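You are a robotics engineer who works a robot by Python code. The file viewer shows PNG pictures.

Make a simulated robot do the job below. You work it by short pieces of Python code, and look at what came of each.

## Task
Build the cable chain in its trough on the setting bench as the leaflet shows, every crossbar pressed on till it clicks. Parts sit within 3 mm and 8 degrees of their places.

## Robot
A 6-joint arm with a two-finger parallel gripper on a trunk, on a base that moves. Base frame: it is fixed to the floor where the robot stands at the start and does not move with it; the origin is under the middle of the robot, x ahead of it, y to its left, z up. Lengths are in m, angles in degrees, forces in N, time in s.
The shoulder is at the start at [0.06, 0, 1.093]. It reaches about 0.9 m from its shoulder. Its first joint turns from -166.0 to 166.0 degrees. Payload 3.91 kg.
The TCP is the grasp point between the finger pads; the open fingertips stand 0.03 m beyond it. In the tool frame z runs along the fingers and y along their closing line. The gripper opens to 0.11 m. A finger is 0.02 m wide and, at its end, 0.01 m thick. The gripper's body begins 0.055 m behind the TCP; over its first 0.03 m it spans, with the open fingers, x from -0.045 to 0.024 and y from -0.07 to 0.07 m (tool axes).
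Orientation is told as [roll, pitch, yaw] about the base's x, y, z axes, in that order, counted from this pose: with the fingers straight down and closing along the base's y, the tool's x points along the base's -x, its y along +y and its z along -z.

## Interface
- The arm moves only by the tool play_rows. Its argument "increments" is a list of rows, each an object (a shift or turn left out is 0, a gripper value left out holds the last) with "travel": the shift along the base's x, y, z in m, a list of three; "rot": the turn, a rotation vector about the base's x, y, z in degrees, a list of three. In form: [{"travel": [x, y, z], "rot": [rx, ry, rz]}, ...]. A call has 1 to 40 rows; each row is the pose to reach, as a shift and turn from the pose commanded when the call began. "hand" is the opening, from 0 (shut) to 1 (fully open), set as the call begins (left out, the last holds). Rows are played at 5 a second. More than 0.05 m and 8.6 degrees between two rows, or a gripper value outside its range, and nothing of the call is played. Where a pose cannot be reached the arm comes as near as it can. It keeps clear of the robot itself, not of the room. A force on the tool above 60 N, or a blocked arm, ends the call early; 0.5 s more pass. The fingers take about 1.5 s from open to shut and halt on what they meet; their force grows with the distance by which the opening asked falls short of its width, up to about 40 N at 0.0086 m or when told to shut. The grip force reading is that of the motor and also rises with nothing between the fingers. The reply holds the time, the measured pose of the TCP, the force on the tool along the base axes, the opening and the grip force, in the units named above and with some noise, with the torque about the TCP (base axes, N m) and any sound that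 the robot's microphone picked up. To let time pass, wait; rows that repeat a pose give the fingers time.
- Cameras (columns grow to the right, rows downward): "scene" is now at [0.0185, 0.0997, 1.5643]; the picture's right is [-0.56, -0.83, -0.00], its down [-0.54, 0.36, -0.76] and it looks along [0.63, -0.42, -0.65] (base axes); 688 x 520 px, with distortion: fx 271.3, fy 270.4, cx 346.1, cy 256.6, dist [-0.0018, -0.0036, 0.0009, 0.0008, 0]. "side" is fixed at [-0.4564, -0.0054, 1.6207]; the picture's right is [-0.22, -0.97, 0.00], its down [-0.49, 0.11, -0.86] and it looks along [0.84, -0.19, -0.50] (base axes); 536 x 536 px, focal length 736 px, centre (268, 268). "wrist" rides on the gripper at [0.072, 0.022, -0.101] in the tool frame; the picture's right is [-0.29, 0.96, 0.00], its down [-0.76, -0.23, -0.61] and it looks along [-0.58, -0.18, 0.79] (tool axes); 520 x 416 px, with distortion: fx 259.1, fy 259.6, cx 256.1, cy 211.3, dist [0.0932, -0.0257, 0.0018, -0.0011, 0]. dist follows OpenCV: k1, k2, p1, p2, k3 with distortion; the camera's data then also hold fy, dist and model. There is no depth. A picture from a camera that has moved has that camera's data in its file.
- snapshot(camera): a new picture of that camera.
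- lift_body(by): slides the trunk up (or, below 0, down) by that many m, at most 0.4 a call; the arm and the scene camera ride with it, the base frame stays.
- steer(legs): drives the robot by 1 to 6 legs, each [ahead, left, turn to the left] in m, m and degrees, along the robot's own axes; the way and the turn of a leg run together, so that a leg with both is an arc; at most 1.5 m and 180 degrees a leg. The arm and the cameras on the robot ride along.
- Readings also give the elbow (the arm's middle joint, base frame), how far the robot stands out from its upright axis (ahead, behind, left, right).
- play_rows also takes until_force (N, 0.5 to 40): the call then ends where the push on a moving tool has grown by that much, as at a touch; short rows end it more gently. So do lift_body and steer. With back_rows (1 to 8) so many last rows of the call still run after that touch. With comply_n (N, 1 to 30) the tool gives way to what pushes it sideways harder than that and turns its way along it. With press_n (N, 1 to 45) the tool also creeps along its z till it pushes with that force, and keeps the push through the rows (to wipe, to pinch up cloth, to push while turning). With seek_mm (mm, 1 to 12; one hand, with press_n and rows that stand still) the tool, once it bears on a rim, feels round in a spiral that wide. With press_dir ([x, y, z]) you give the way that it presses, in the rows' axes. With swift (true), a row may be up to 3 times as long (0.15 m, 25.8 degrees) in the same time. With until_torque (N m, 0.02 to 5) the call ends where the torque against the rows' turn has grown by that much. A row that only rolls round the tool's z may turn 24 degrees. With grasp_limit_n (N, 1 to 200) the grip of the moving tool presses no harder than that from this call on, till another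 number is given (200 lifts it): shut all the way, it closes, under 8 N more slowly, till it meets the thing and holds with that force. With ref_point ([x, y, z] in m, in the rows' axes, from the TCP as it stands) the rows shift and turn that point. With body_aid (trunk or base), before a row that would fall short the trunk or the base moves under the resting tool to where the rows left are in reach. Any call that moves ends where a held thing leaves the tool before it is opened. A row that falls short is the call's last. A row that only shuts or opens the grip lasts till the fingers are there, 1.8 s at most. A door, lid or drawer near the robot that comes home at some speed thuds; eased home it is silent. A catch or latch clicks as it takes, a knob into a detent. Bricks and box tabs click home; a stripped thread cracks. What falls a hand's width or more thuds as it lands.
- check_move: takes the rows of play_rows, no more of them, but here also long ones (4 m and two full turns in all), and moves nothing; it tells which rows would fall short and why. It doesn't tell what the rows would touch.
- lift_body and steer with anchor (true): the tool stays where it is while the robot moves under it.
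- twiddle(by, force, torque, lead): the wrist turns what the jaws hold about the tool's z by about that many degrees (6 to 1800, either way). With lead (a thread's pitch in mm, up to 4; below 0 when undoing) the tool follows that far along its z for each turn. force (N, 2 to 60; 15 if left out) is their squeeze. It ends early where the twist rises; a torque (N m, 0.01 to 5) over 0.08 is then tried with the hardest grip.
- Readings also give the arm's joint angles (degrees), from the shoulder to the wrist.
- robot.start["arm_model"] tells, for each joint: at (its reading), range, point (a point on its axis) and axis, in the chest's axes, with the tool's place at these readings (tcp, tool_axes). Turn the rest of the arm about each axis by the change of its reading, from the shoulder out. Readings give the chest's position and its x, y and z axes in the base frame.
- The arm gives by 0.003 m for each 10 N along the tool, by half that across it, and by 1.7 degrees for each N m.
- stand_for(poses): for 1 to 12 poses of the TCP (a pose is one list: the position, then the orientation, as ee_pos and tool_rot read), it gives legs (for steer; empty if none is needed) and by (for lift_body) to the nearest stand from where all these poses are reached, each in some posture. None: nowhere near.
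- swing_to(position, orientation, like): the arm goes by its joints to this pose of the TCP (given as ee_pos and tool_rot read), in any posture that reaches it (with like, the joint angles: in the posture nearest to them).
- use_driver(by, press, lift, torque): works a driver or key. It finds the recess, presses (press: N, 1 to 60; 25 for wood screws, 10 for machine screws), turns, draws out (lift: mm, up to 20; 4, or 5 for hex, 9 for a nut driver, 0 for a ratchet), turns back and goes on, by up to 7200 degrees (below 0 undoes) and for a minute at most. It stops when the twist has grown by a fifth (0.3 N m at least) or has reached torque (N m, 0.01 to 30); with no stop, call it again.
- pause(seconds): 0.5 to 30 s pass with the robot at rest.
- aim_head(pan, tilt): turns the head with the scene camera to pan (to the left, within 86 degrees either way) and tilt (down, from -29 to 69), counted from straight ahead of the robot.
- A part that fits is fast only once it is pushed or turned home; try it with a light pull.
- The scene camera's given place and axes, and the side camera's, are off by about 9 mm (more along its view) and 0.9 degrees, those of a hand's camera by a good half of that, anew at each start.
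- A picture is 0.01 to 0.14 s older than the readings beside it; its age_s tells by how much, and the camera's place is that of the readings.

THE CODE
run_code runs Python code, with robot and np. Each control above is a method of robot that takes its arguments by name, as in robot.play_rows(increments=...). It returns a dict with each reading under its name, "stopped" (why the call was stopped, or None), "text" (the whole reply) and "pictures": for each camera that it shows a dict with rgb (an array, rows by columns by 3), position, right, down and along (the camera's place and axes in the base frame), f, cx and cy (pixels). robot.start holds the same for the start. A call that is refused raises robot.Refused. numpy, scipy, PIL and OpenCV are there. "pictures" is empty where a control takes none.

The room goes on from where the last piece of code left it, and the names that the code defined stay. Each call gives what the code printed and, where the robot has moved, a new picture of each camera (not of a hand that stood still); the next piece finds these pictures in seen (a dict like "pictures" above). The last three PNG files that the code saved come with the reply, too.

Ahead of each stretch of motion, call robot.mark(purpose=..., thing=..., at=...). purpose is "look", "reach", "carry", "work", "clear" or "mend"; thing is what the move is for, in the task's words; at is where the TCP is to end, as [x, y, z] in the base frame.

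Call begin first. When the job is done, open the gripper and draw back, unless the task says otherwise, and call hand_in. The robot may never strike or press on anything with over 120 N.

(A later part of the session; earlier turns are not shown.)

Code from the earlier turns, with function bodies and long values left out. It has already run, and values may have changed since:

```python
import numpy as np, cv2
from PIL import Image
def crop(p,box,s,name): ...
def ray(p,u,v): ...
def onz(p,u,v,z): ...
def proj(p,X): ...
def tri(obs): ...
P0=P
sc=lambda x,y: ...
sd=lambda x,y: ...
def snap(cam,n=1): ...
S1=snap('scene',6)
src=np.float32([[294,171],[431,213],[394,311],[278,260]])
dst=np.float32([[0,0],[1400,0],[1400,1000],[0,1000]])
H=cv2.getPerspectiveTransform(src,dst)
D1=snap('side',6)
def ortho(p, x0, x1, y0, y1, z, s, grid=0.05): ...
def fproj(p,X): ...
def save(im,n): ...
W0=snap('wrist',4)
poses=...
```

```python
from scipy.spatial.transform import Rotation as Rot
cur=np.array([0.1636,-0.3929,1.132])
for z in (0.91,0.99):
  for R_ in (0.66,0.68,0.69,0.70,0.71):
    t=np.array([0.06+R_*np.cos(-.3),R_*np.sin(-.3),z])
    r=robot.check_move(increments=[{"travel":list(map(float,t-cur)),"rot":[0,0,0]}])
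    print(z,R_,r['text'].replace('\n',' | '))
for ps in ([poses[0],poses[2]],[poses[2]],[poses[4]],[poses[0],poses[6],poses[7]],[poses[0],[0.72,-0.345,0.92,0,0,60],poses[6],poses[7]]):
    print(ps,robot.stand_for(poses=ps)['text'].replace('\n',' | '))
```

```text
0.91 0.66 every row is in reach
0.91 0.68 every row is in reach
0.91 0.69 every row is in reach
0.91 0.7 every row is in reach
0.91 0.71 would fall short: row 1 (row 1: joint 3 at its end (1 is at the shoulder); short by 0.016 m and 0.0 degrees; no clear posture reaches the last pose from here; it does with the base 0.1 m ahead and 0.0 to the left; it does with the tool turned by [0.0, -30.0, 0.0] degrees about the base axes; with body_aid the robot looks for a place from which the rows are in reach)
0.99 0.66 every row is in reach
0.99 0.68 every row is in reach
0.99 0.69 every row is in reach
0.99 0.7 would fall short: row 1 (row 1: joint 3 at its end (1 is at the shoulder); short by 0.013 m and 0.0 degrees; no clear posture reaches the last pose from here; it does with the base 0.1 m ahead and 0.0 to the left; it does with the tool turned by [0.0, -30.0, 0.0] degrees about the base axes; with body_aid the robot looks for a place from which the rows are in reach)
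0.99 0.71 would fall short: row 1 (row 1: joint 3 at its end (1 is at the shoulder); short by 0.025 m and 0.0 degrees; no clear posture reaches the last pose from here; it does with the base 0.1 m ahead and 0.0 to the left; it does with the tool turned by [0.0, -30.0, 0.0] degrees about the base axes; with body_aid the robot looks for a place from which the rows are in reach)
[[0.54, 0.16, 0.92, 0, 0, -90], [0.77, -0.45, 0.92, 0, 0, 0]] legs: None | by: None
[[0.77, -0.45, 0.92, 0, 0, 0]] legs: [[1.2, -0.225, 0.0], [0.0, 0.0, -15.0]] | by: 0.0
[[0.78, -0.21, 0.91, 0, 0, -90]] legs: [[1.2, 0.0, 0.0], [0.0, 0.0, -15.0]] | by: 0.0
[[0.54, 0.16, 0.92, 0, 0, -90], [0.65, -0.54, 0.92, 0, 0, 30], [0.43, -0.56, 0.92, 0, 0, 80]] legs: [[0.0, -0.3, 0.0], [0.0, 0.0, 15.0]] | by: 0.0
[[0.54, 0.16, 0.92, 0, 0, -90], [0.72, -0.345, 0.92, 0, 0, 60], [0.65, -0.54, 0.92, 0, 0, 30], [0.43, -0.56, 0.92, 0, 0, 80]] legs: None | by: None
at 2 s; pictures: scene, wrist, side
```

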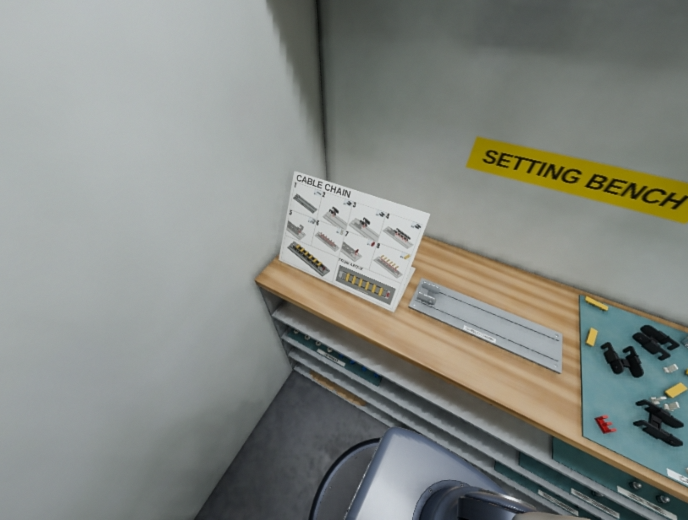

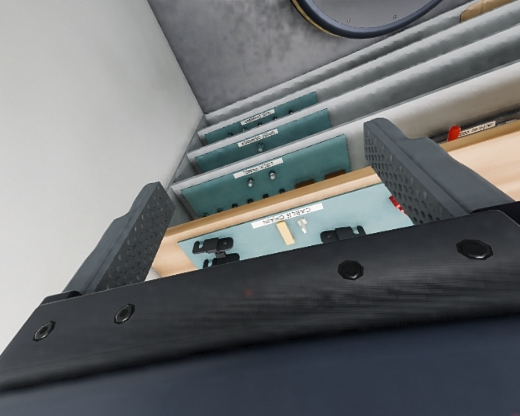

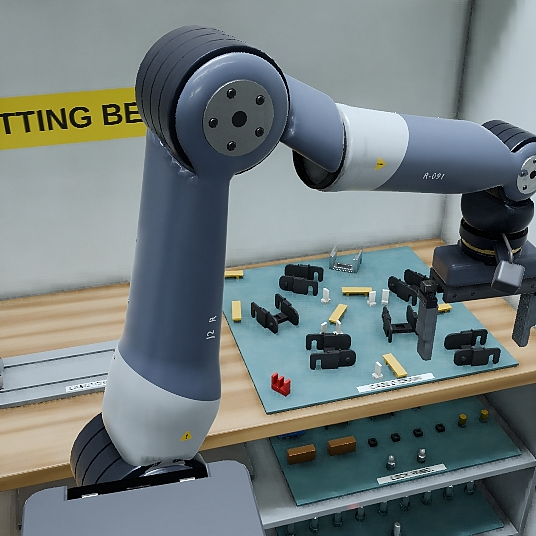

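```python
def headcam(pan,tilt,base=(0,0)):
    a,t=np.radians([pan,tilt])
    al=np.array([np.cos(a)*np.cos(t),np.sin(a)*np.cos(t),-np.sin(t)]);ri=np.array([np.sin(a),-np.cos(a),0]);do=np.cross(al,ri)
    p=dict(S1);p.update(position=np.array([-0.06+base[0],0.15+base[1],1.555])+0.09*np.array([np.cos(a),np.sin(a),0]),right=ri,down=do,along=al);return p
L=[onz(S1,294,171,1.03),onz(S1,431,213,1.03),onz(S1,394,311,0.878),onz(S1,278,260,0.878)]
print(np.round(L,3))
for pan in (-30,-25,-20,-15):
  for tilt in (35,45,55,65):
    uv=fproj(headcam(pan,tilt),L); 
    uv2=fproj(headcam(pan,tilt,(0.04,-0.3)),[[0.54,0.25,.88],[0.42,-0.6,.88],[0.8,-0.45,.88]])
    print(pan,tilt,uv.round().tolist(),int(cv2.contourArea(uv.astype(np.float32))),uv2.round().tolist())
```

```text
[[0.671 0.831 1.03 ]
 [0.702 0.324 1.03 ]
 [0.425 0.295 0.878]
 [0.398 0.704 0.878]]
-30 35 [[-186.0, 432.0], [140.0, 316.0], [180.0, 440.0], [-101.0, 596.0]] 52157 [[41.0, 471.0], [403.0, 342.0], [306.0, 286.0]]
-30 45 [[-137.0, 373.0], [145.0, 268.0], [195.0, 378.0], [-24.0, 496.0]] 38319 [[73.0, 405.0], [401.0, 293.0], [306.0, 239.0]]
-30 55 [[-109.0, 322.0], [143.0, 221.0], [204.0, 325.0], [16.0, 426.0]] 32302 [[92.0, 349.0], [400.0, 245.0], [305.0, 190.0]]
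-30 65 [[-97.0, 275.0], [135.0, 171.0], [208.0, 276.0], [43.0, 367.0]] 30005 [[103.0, 299.0], [402.0, 197.0], [303.0, 138.0]]
-25 35 [[-105.0, 387.0], [169.0, 304.0], [200.0, 425.0], [-45.0, 539.0]] 40005 [[74.0, 443.0], [422.0, 347.0], [326.0, 284.0]]
-25 45 [[-78.0, 335.0], [172.0, 256.0], [213.0, 365.0], [7.0, 459.0]] 31889 [[99.0, 381.0], [419.0, 297.0], [326.0, 237.0]]
-25 55 [[-65.0, 287.0], [169.0, 209.0], [219.0, 314.0], [39.0, 395.0]] 28189 [[114.0, 328.0], [418.0, 250.0], [326.0, 189.0]]
-25 65 [[-63.0, 241.0], [161.0, 158.0], [222.0, 266.0], [60.0, 340.0]] 27240 [[120.0, 279.0], [419.0, 202.0], [325.0, 136.0]]
-20 35 [[-46.0, 354.0], [196.0, 294.0], [220.0, 412.0], [-2.0, 497.0]] 32711 [[105.0, 419.0], [441.0, 354.0], [346.0, 284.0]]
-20 45 [[-30.0, 305.0], [197.0, 246.0], [229.0, 355.0], [37.0, 426.0]] 27263 [[124.0, 361.0], [437.0, 303.0], [346.0, 237.0]]
-20 55 [[-24.0, 258.0], [194.0, 198.0], [235.0, 304.0], [63.0, 367.0]] 24879 [[135.0, 310.0], [436.0, 255.0], [347.0, 188.0]]
-20 65 [[-29.0, 212.0], [186.0, 147.0], [236.0, 256.0], [77.0, 316.0]] 24863 [[138.0, 262.0], [437.0, 208.0], [347.0, 135.0]]
-15 35 [[4.0, 329.0], [221.0, 286.0], [238.0, 402.0], [35.0, 463.0]] 27575 [[133.0, 398.0], [461.0, 362.0], [367.0, 284.0]]
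-15 45 [[14.0, 281.0], [222.0, 238.0], [246.0, 346.0], [66.0, 398.0]] 23606 [[148.0, 343.0], [455.0, 310.0], [367.0, 237.0]]
-15 55 [[14.0, 234.0], [219.0, 190.0], [250.0, 296.0], [85.0, 343.0]] 22184 [[155.0, 294.0], [453.0, 262.0], [367.0, 189.0]]
-15 65 [[5.0, 186.0], [211.0, 137.0], [251.0, 248.0], [95.0, 294.0]] 22853 [[157.0, 246.0], [455.0, 215.0], [368.0, 136.0]]
at 2 s; pictures: none, as the robot has not moved
```

```python
robot.mark(purpose="look",thing="leaflet and parts",at=[0.1636,-0.3929,1.132])
r=robot.aim_head(pan=-20,tilt=40)
S2=snap('scene',8)
print({k:v for k,v in S2.items() if k!='rgb'})
crop(S2,(0,250,250,500),5,'a.png')
```

```text
{'position': array([0.029 , 0.12  , 1.5647]), 'right': array([-3.407e-01, -9.402e-01, -3.000e-04]), 'down': array([-0.6054,  0.2196, -0.765 ]), 'along': array([ 0.7193, -0.2604, -0.644 ]), 'f': 271.3, 'cx': 346.1, 'cy': 256.6, 'fy': 270.4, 'dist': array([-0.0018, -0.0036,  0.0009,  0.0008,  0.    ]), 'model': 'radial', 'age_s': 0.104}
at 3 s; pictures: scene, wrist, side, a.png
```

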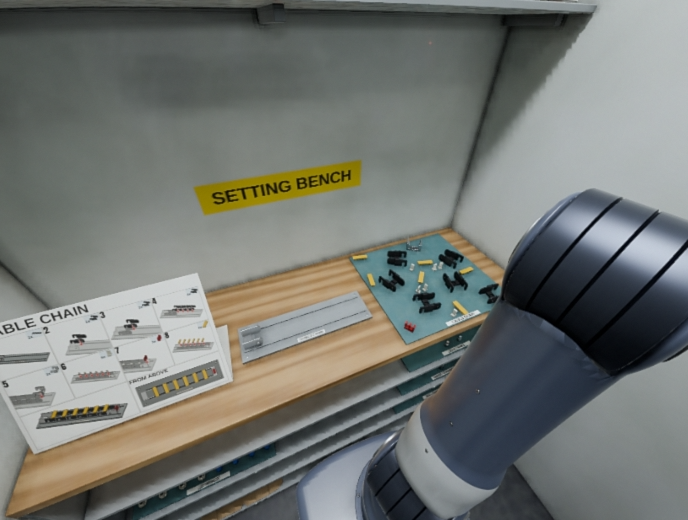

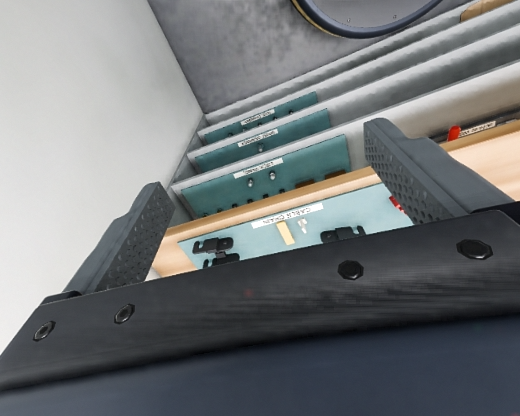

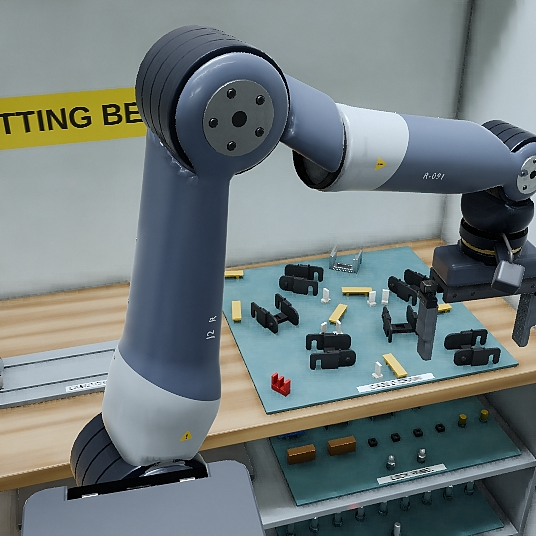

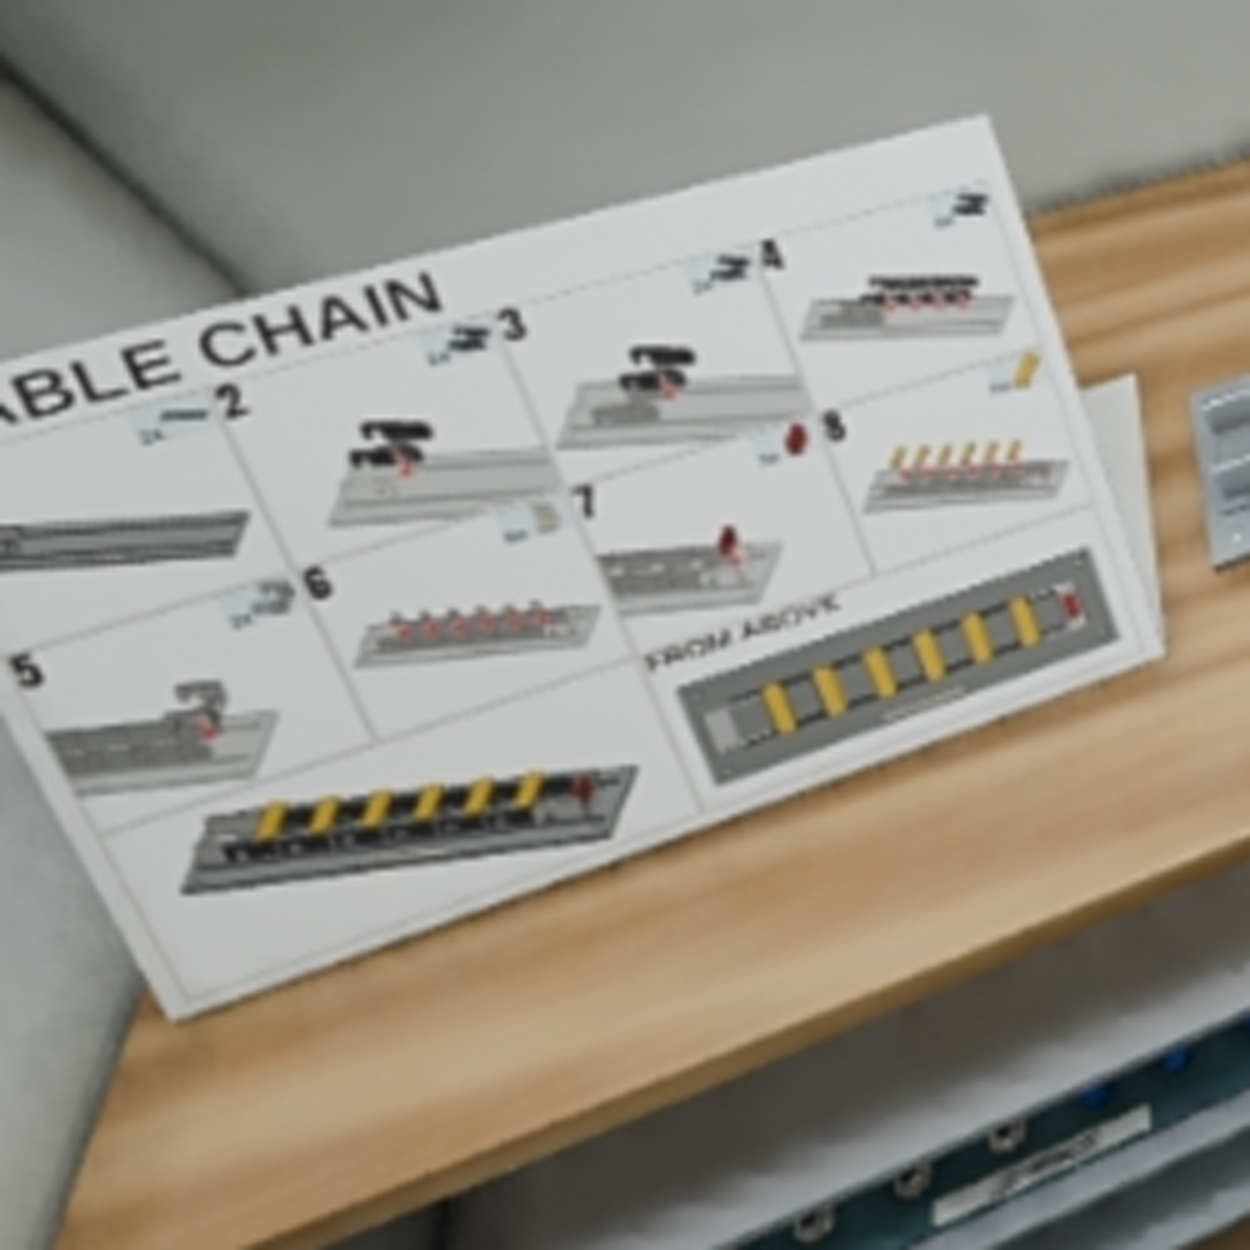

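```python
import pickle,os,time
R0=np.diag([-1.,1,-1])
def Rrpy(r,p,y): return Rot.from_euler('xyz',[r,p,y],degrees=True).as_matrix()@R0
class St: pass
st=St(); st.p=np.array([0.1636,-0.3929,1.132]); st.yaw=0.0; st.lean=np.zeros(3); st.last=None
LOG=[]
def Rcmd(yaw,lean): return Rot.from_rotvec(np.radians(lean)).as_matrix()@Rrpy(0,0,yaw)
def brief(r):
    keep=[l for l in r['text'].split('\n') if not l.startswith(('elbow','trunk travel','stands out','chest','head pan','robot x'))]
    print(' | '.join(keep))
def mkrows(pts):
    # pts: list of (pos,yaw,lean) absolute commanded poses
    Rs=Rcmd(st.yaw,st.lean); rows=[]
    for p,y,l in pts:
        rv=Rot.from_matrix(Rcmd(y,l)@Rs.T).as_rotvec(degrees=True)
        rows.append({"travel":[float(a) for a in np.array(p)-st.p],"rot":[float(a) for a in rv]})
    return rows
def play(pts,hand=None,quiet=False,**kw):
    rows=mkrows(pts)
    if hand is not None: kw['hand']=float(hand)
    r=robot.play_rows(increments=rows,**kw)
    st.p=np.array(pts[-1][0],float); st.yaw=float(pts[-1][1]); st.lean=np.array(pts[-1][2],float); st.last=r
    if not quiet: brief(r)
    if r['stopped']: print('STOPPED:',r['stopped'])
    return r
def curve(way,yaw=None,lean=None,vmax=0.042,wmax=8.0,rad=0.03,yawspan=(0,1),nmin=2,hold=0):
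    # rounded polyline from the commanded pose, eased in and out
    yaw=st.yaw if yaw is None else yaw; lean=st.lean if lean is None else np.array(lean,float)
    W=[st.p]+[np.array(w,float) for w in way]; Q=[W[0]]
    for i in range(1,len(W)-1):
        a,b,c=W[i-1],W[i],W[i+1]; la,lc=np.linalg.norm(a-b),np.linalg.norm(c-b)
        ra=min(rad,la*(0.5 if i>1 else 0.6)); rc=min(rad,lc*(0.5 if i<len(W)-2 else 0.6))
        A=b+(a-b)*ra/max(la,1e-9);C=b+(c-b)*rc/max(lc,1e-9)
        for t in np.linspace(0,1,20): Q.append((1-t)**2*A+2*t*(1-t)*b+t*t*C)
    Q.append(W[-1]);Q=np.array(Q);s=np.r_[0,np.cumsum(np.linalg.norm(np.diff(Q,axis=0),axis=1))];Lh=s[-1]
    def ease(t,a=0.25):
        t=np.clip(t,0,1);v=1/(1-a)
        return np.where(t<a,v*t*t/(2*a),np.where(t>1-a,1-v*(1-t)**2/(2*a),v*(t-a/2)))
    for n in range(nmin,41-hold):
        t=np.arange(n+1)/n;u=ease(t);w=ease((t-yawspan[0])/(yawspan[1]-yawspan[0]),0.15)
        Pp=np.stack([np.interp(u*Lh,s,Q[:,k]) for k in range(3)],1)
        Y=st.yaw+(yaw-st.yaw)*w;Ln=st.lean+(lean-st.lean)*w[:,None]
        dr=np.hypot(np.abs(np.diff(Y)),np.linalg.norm(np.diff(Ln,axis=0),axis=1))
        if np.linalg.norm(np.diff(Pp,axis=0),axis=1).max()<=vmax and dr.max()<=wmax: break
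    pts=[(Pp[i],Y[i],Ln[i]) for i in range(1,n+1)]
    return pts+[pts[-1]]*hold
def chk(pts): 
    t=robot.check_move(increments=mkrows(pts))['text']; 
    if 'every row' not in t: print(t)
    return 'every row' in t
def wsnap(tag,n=4):
    rs=[robot.snapshot(camera='wrist') for i in range(n)]
    ps=[r['pictures']['wrist'] for r in rs]; p=dict(ps[-1])
    p['rgb']=np.clip(np.mean([q['rgb'].astype(float) for q in ps],0)+.5,0,255).astype(np.uint8)
    for k in('position','right','down','along'): p[k]=np.mean([q[k] for q in ps],0)
    src=rs[-1] if 'ee_pos' in rs[-1] else st.last
    for k in('ee_pos','tool_rot','finger_gap','joint angles'): p[k]=np.mean([r.get(k,src[k]) for r in rs],0)
    p['tag']=tag; PIC[tag]=p; pickle.dump(p,open('pic_%s.pkl'%tag,'wb')); return p
PIC={}
print(robot.snapshot(camera='wrist').keys())
st.last=r
wsnap('start')
pts=curve([[0.33,-0.25,1.11],[0.445,-0.025,1.05]],yaw=-99,rad=0.2)
print(len(pts),chk(pts))
robot.mark(purpose="reach",thing="first chain link",at=[0.445,-0.025,1.05])
r=play(pts)
p=wsnap('t0')
crop(p,(0,0,520,300),2.6,'a.png')
```

```text
dict_keys(['stopped', 'text', 'taken', 'pictures'])
16 True
time_s: 7.5 | ee_pos: [0.4467, -0.0239, 1.0522] | tool_rot: [0.0, 0.2, -99.1] | force: [0.5, -0.1, 0.0] | moment: [-0.01, -0.03, -0.04] | finger_gap: 0.1099 | grip_force: 0.0 | joint angles: [3.8, 21.5, 0.0, 96.7, 0.2, 61.8, 95.2] | joints allow a turn about the tool's z of: [70.0, -260.0]
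at 8 s; pictures: scene, wrist, side, a.png
```

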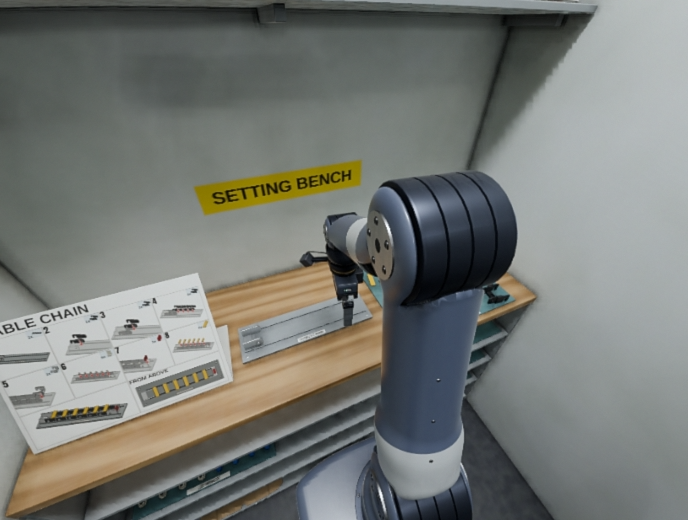

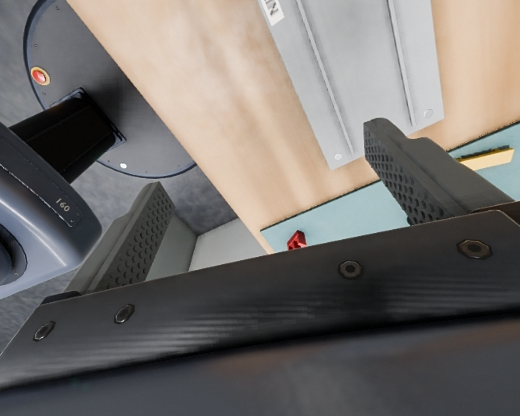

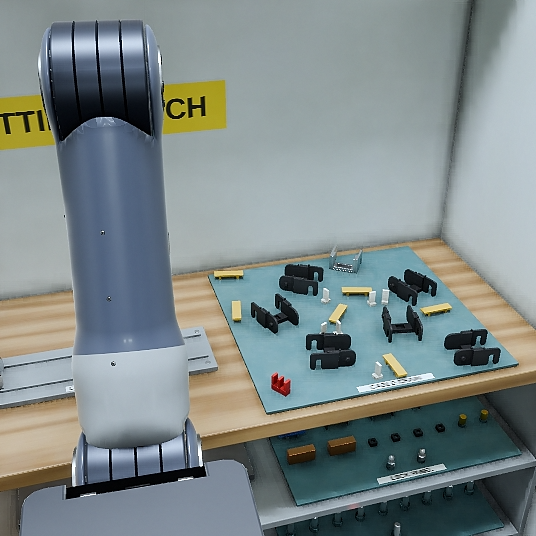

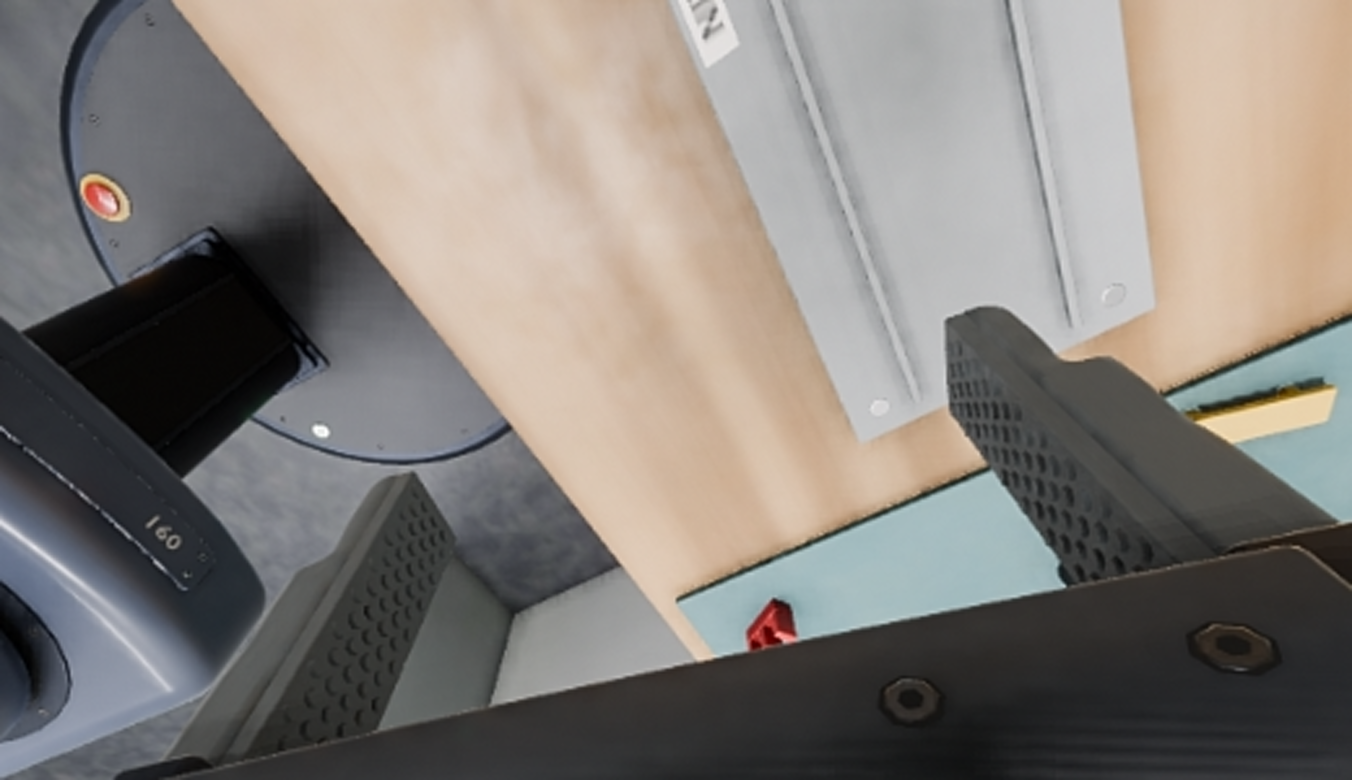

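```python
D2=snap('side',8); pickle.dump(D2,open('D2.pkl','wb'))
robot.mark(purpose="reach",thing="first chain link",at=[0.482,-0.324,1.052])
r=robot.steer(legs=[[0.035,-0.30,0]])
print(r['text']); st.last=r
p=wsnap('c0')
print(p['position'])
crop(p,(0,0,520,300),2.6,'a.png')
save(ortho(D2,0.35,0.87,-0.68,-0.12,0.873,2000),'b.png')
```

```text
time_s: 9.6
ee_pos: [0.4818, -0.321, 1.0502]
tool_rot: [-0.1, 0.0, -99.2]
force: [0.0, 1.2, 0.4]
moment: [0.01, -0.01, 0.03]
finger_gap: 0.1099
grip_force: 0.1
joint angles: [3.8, 21.5, 0.0, 96.7, 0.2, 61.8, 95.2]
elbow: [0.1996, -0.3049, 1.4438]
trunk travel left (down, up): [-0.533, 0.057]
robot x, y, heading: [0.0317, -0.2979, -0.1]
stands out: [0.518, 0.296, 0.296, 0.296]
chest position: [0.0349, -0.2964, 1.0913]
chest axes: [[1.0, -0.0015, -0.0005], [0.0015, 1.0, -0.0009], [0.0005, 0.0009, 1.0]]
head pan, tilt: [-19.9, 40.1]
[ 0.5147 -0.2545  1.1524]
at 10 s; pictures: scene, wrist, side, a.png, b.png
```

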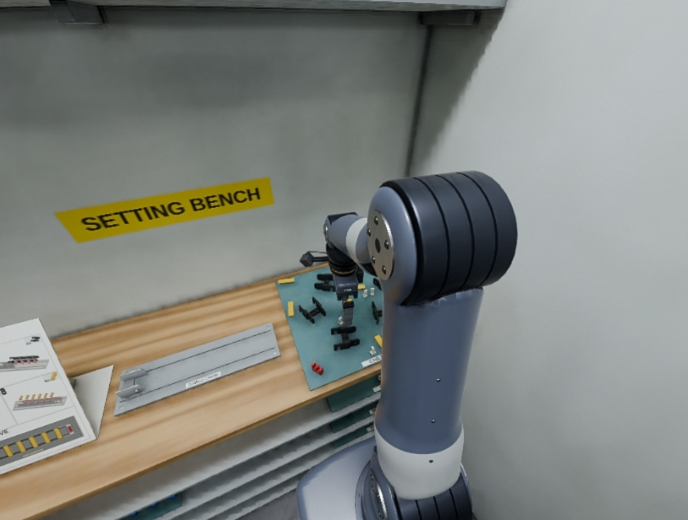

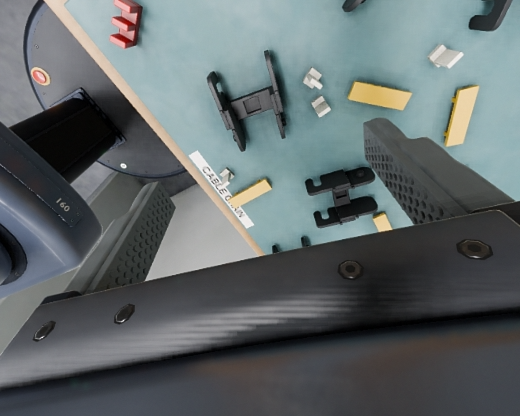

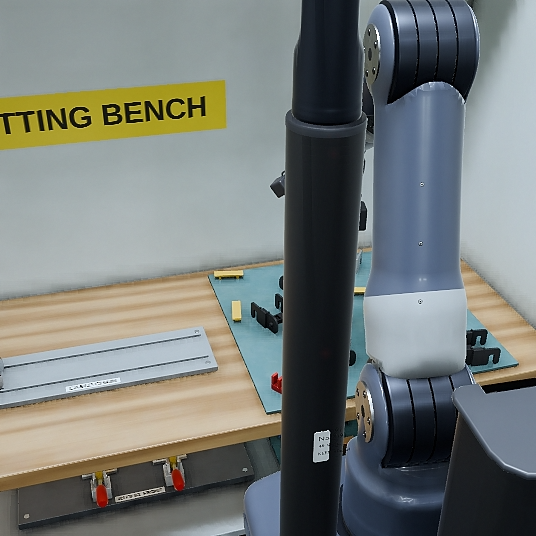

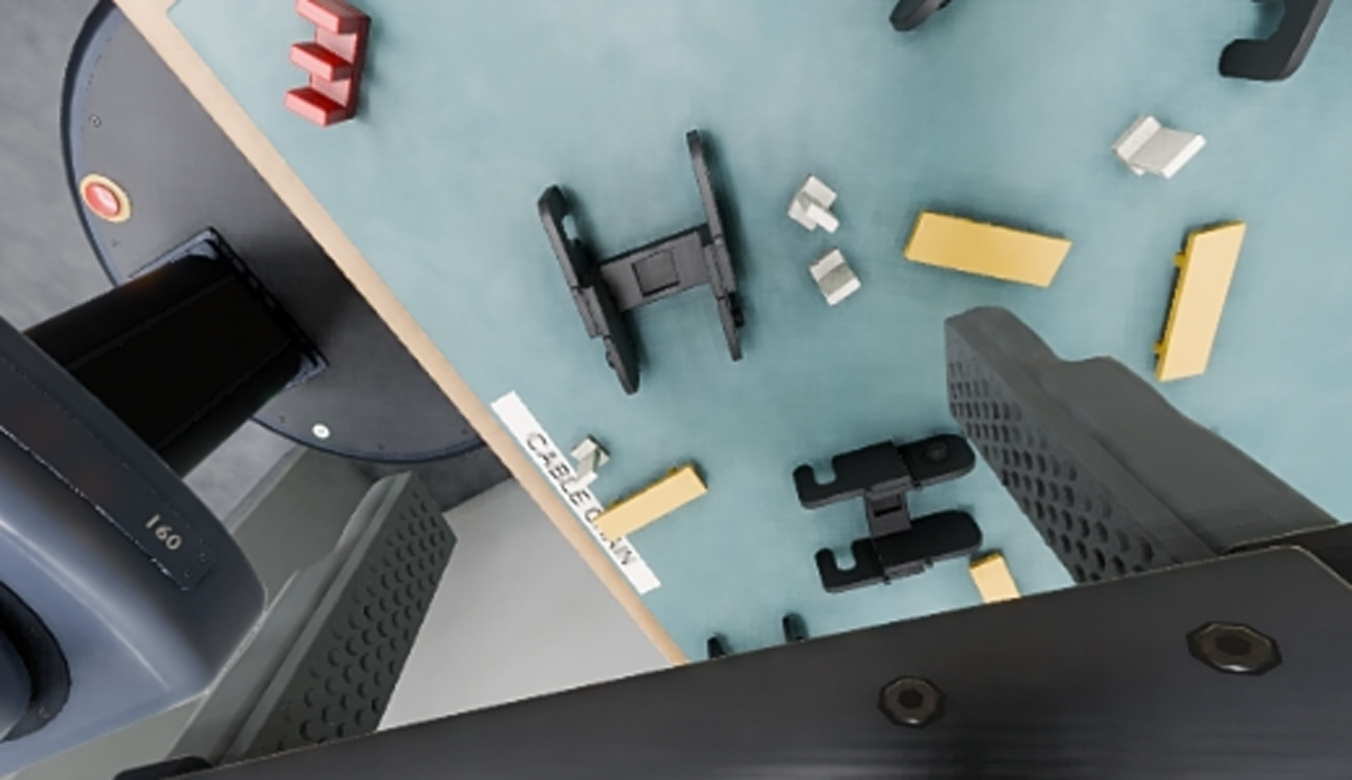

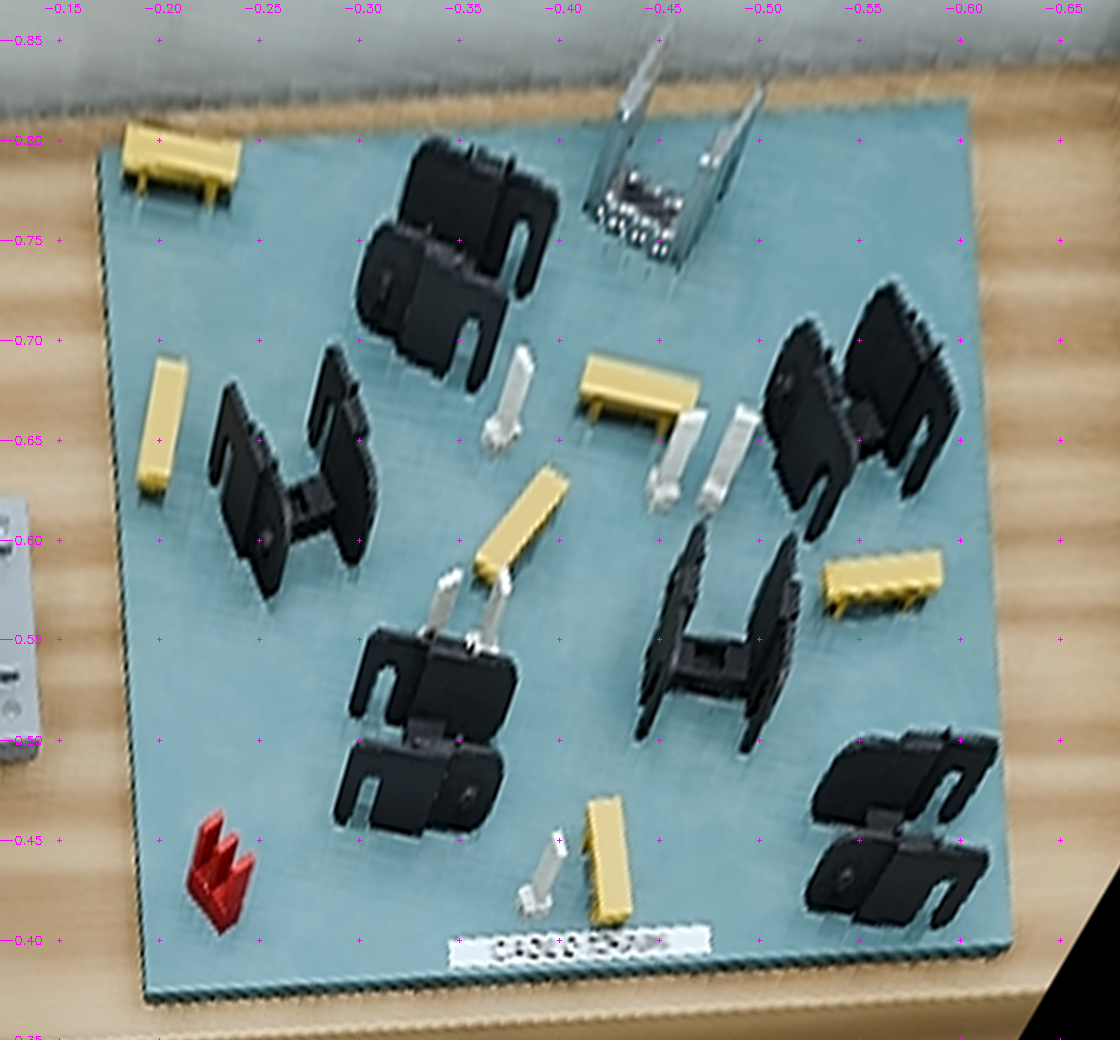

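```python
st.p=np.array([0.4818,-0.321,1.0502]); st.yaw=-99.1
p=PIC['c0']
save(ortho(p,0.36,0.72,-0.55,-0.17,0.875,3000,0.02),'a.png')
crop(p,(195,40,345,160),9,'b.png')
print(tri([(p,*(np.array([980,248])/2.6)),(D2,*sd(512,332))]))
```

```text
(array([ 0.58727846, -0.36857643,  0.88572612]), [array([1.1, 5.3]), array([-2.5,  1. ])])
at 10 s; pictures: a.png, b.png
```

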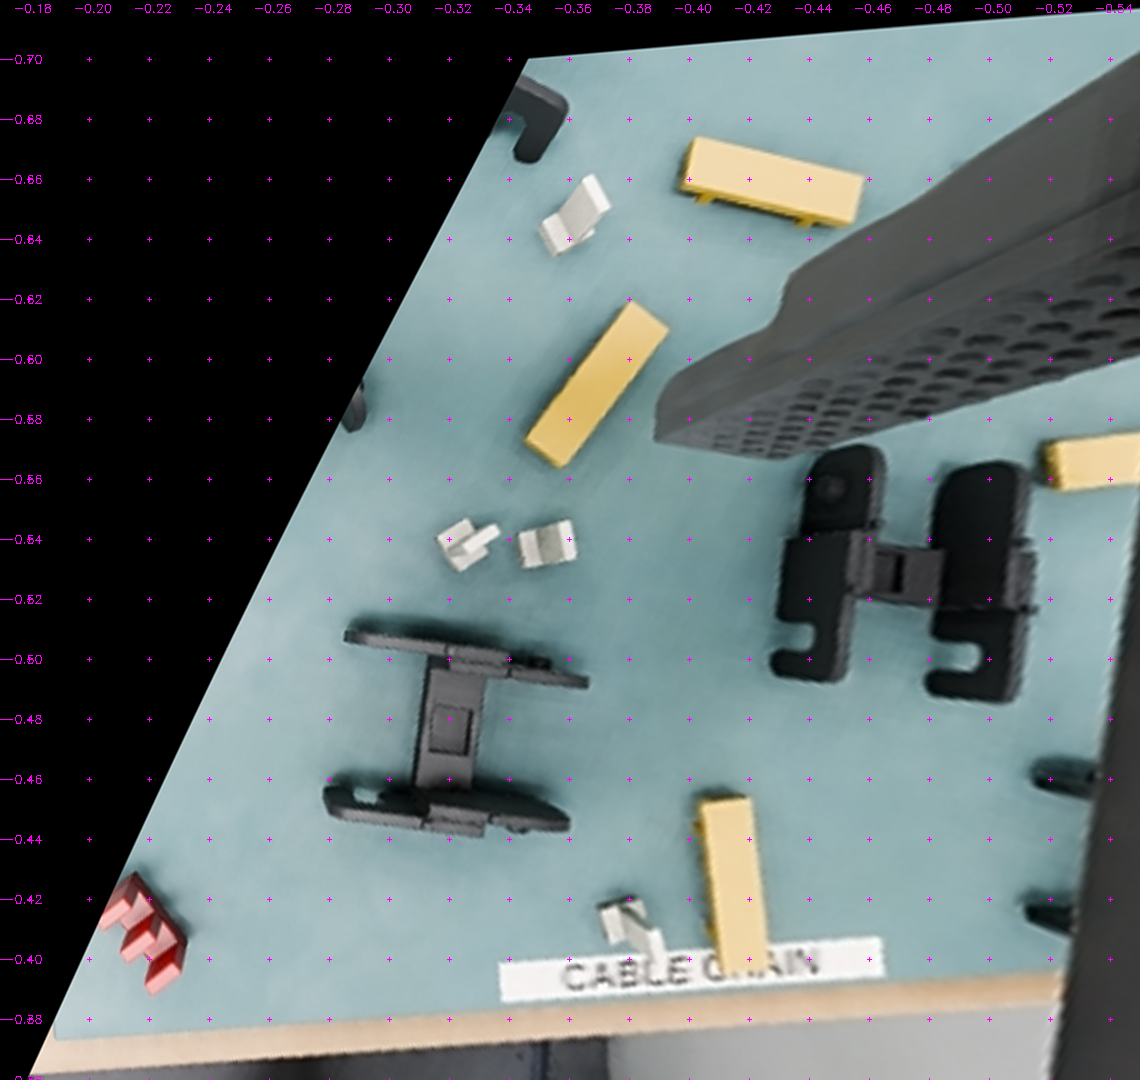

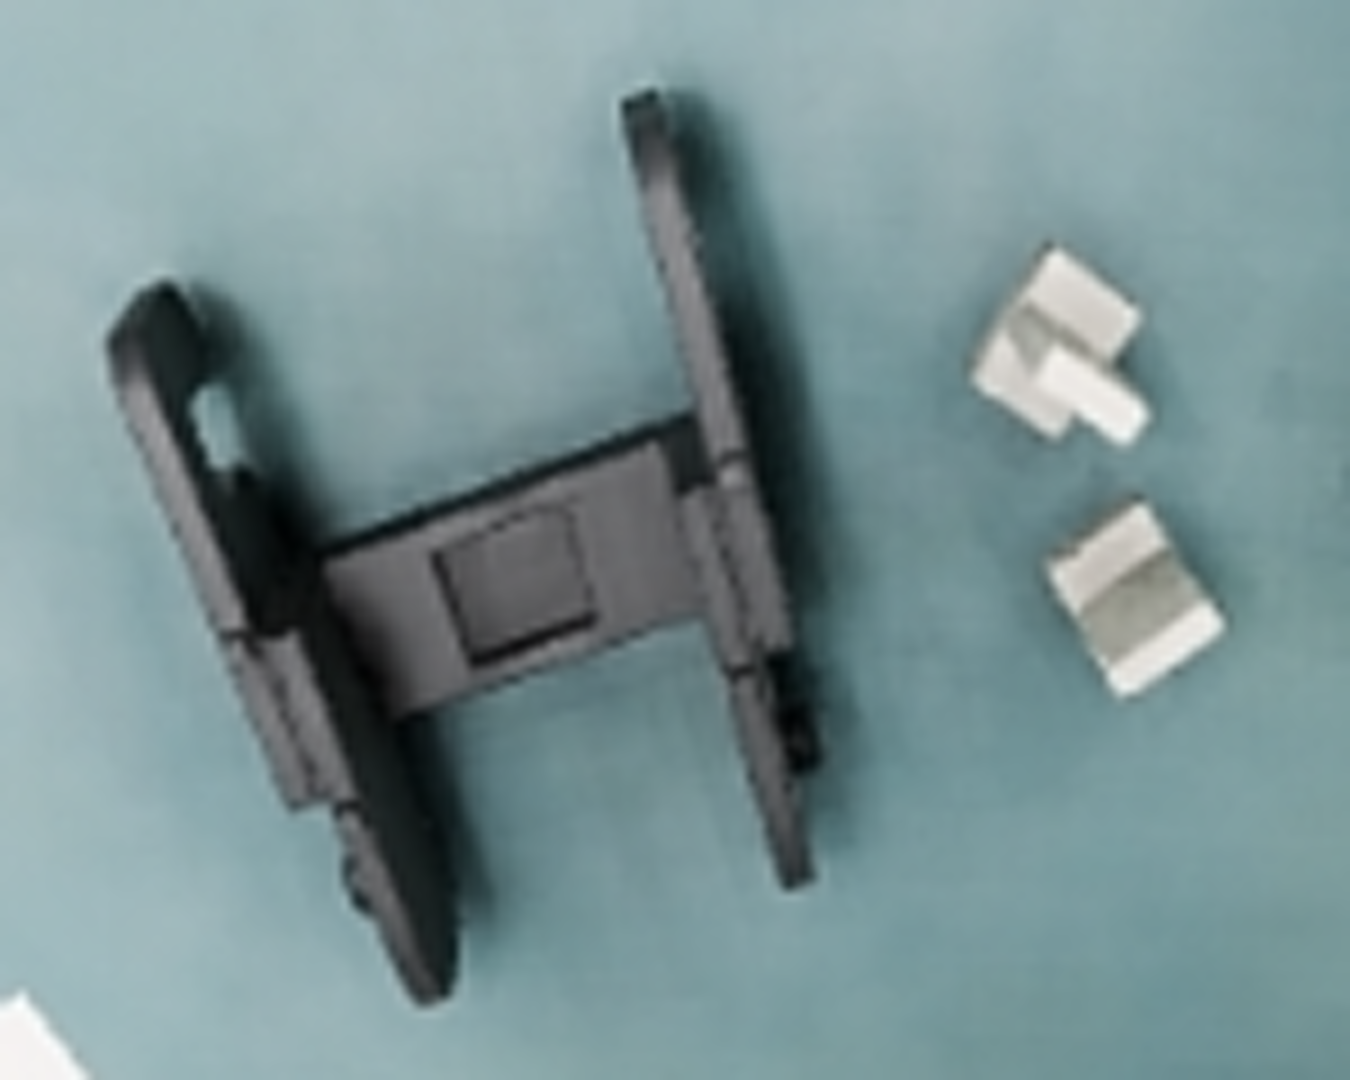

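```python
robot.mark(purpose="reach",thing="first chain link",at=[0.478,-0.319,0.965])
r=play(curve([[0.478,-0.319,0.965]],yaw=-98,vmax=0.025,hold=1),hand=0.66)
p=wsnap('c1')
crop(p,(150,30,400,230),5.4,'a.png')
save(ortho(p,0.40,0.60,-0.44,-0.22,0.875,5500,0.02),'b.png')
```

```text
time_s: 11.2 | ee_pos: [0.4792, -0.3197, 0.9655] | tool_rot: [-0.2, -0.1, -98.2] | force: [0.6, -0.6, 0.1] | moment: [-0.02, 0.03, 0.03] | finger_gap: 0.0729 | grip_force: 0.0 | joint angles: [3.5, 30.4, 0.0, 102.5, 0.1, 47.3, 94.5] | joints allow a turn about the tool's z of: [70.0, -260.0]
at 11 s; pictures: scene, wrist, side, a.png, b.png
```

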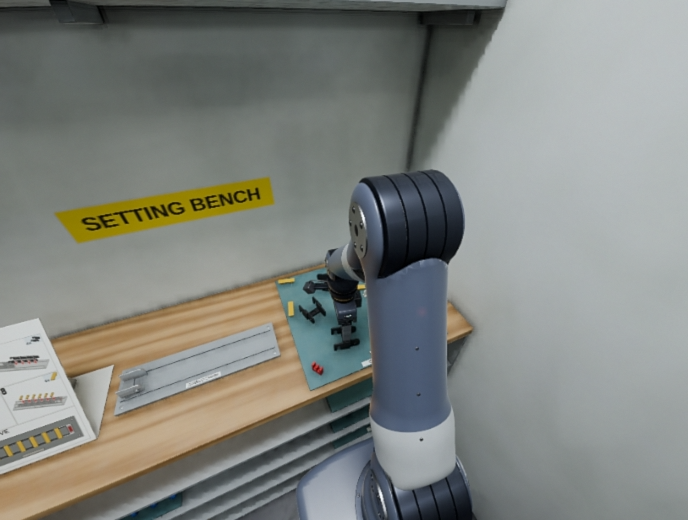

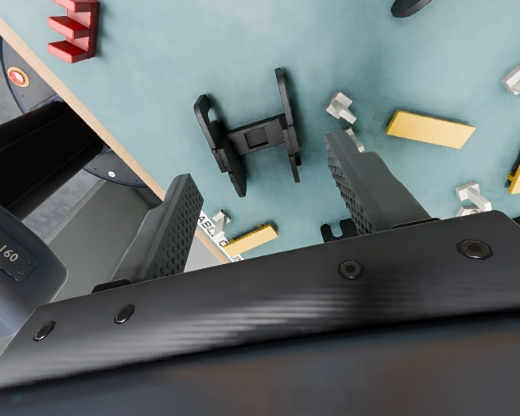

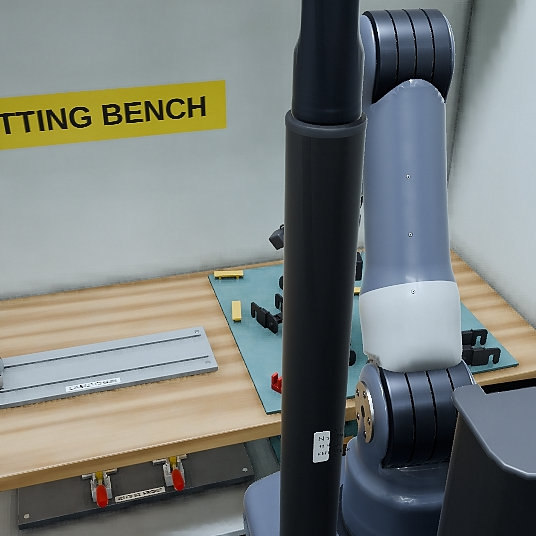

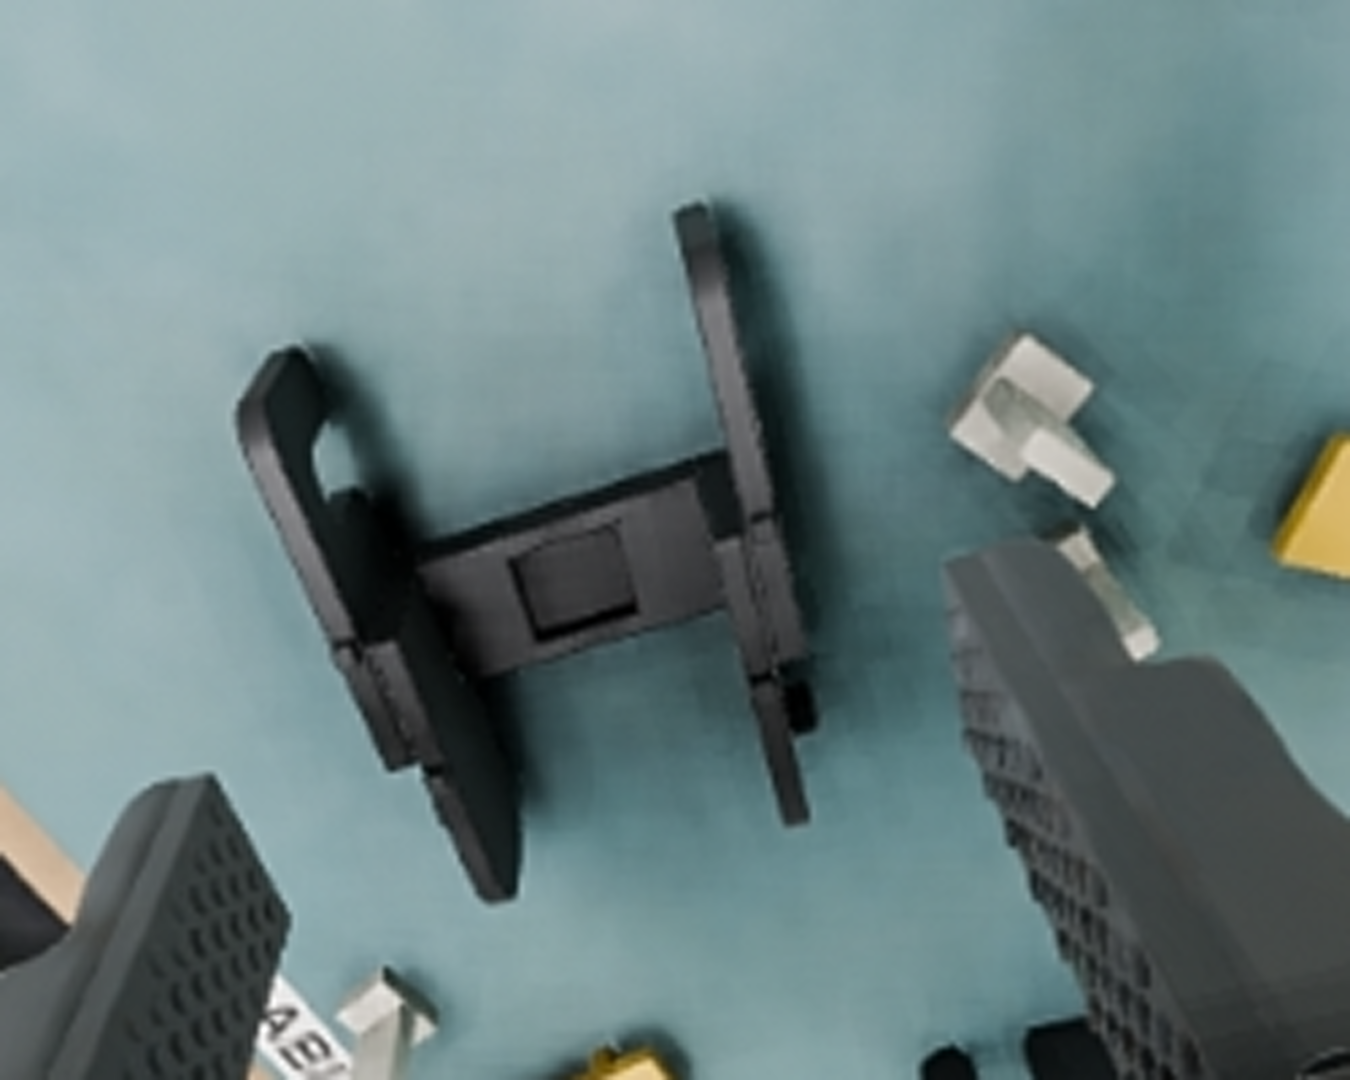

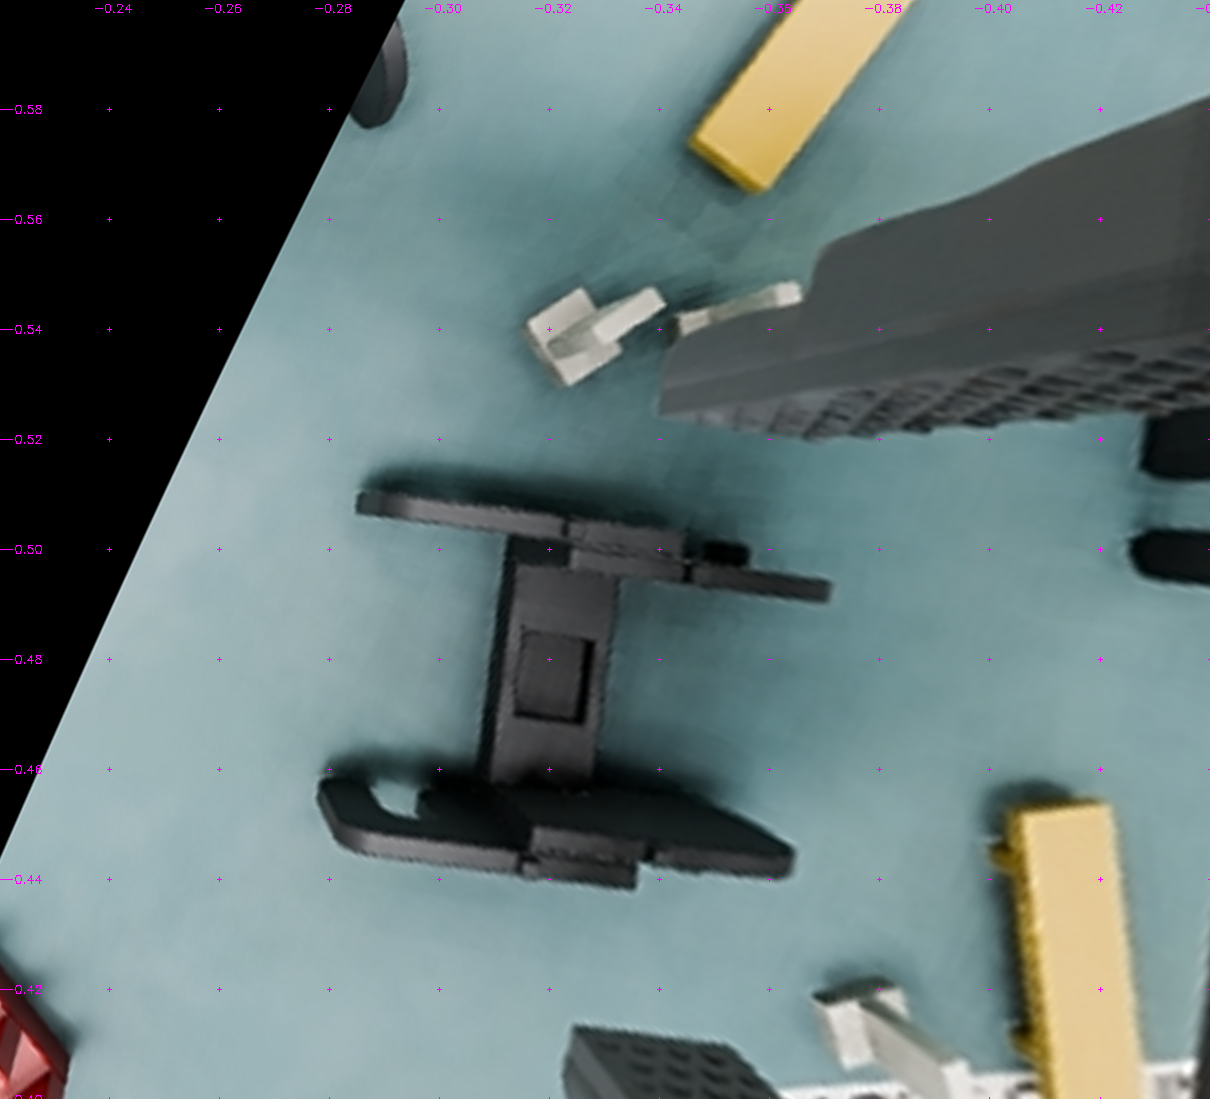

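```python
As=[];cs=[]
for t in ('start','t0','c0','c1'):
    p=PIC[t];R=Rrpy(*p['tool_rot']);A=R.T@np.stack([p['right'],p['down'],p['along']],1);c=R.T@(p['position']-p['ee_pos']);As.append(A);cs.append(c)
    print(t,c.round(4),A.T.round(4).tolist())
A0=Rot.from_matrix(As).mean().as_matrix();c0=np.mean(cs,0);print(A0.T,c0)
def toolcam(p,A=None,c=None):
    A=A0 if A is None else A;c=c0 if c is None else c
    q=dict(p);q.update(position=c,right=A[:,0],down=A[:,1],along=A[:,2]);return q
def zoom(p,box,s,gam=1.0):
    x0,y0,x1,y1=box;im=p['rgb'][y0:y1,x0:x1]
    im=cv2.resize(im,None,fx=s,fy=s,interpolation=cv2.INTER_CUBIC)
    if gam!=1: im=(255*(im/255.)**gam).astype(np.uint8)
    return im
def z2p(box,s,x,y): return np.array([box[0]+(x+.5)/s-.5,box[1]+(y+.5)/s-.5])
def p2z(box,s,uv): return (np.array(uv)-np.array(box[:2])+.5)*s-.5
ims=[]
for t,boxes in (('c0',[(120,165,200,245),(345,105,425,185)]),('c1',[(150,160,230,240),(310,115,390,195)])):
    p=PIC[t];g=p['finger_gap']/2;row=[]
    for sgn,box in zip((-1,1),boxes):
        im=zoom(p,box,8,0.6).copy()
        X=[[0.01,sgn*g,0.0],[0.01,sgn*g,0.03],[-0.01,sgn*g,0.03],[-0.01,sgn*g,0.0]]
        cv2.polylines(im,[np.int32(p2z(box,8,fproj(toolcam(p),X)))],False,(255,0,0),1)
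        row.append(im)
    ims.append(np.hstack(row))
save(np.vstack(ims),'a.png')
```

```text
start [ 0.0719  0.0224 -0.102 ] [[-0.2877, 0.9577, 0.0011], [-0.7602, -0.2276, -0.6086], [-0.5826, -0.1759, 0.7935]]
t0 [ 0.0708  0.0228 -0.0996] [[-0.2921, 0.9564, 0.002], [-0.7592, -0.2306, -0.6085], [-0.5815, -0.1792, 0.7936]]
c0 [ 0.0709  0.0217 -0.1022] [[-0.2907, 0.9568, 0.0022], [-0.7613, -0.2299, -0.6063], [-0.5797, -0.1779, 0.7952]]
c1 [ 0.0714  0.0203 -0.1013] [[-0.2904, 0.9569, 0.0007], [-0.7614, -0.2307, -0.6059], [-0.5796, -0.1764, 0.7956]]
[[-0.29020746  0.95696262  0.0014742 ]
 [-0.7605328  -0.2297028  -0.60731087]
 [-0.58083517 -0.17736732  0.79446292]] [ 0.07126495  0.02180746 -0.1012622 ]
at 11 s; pictures: a.png
```

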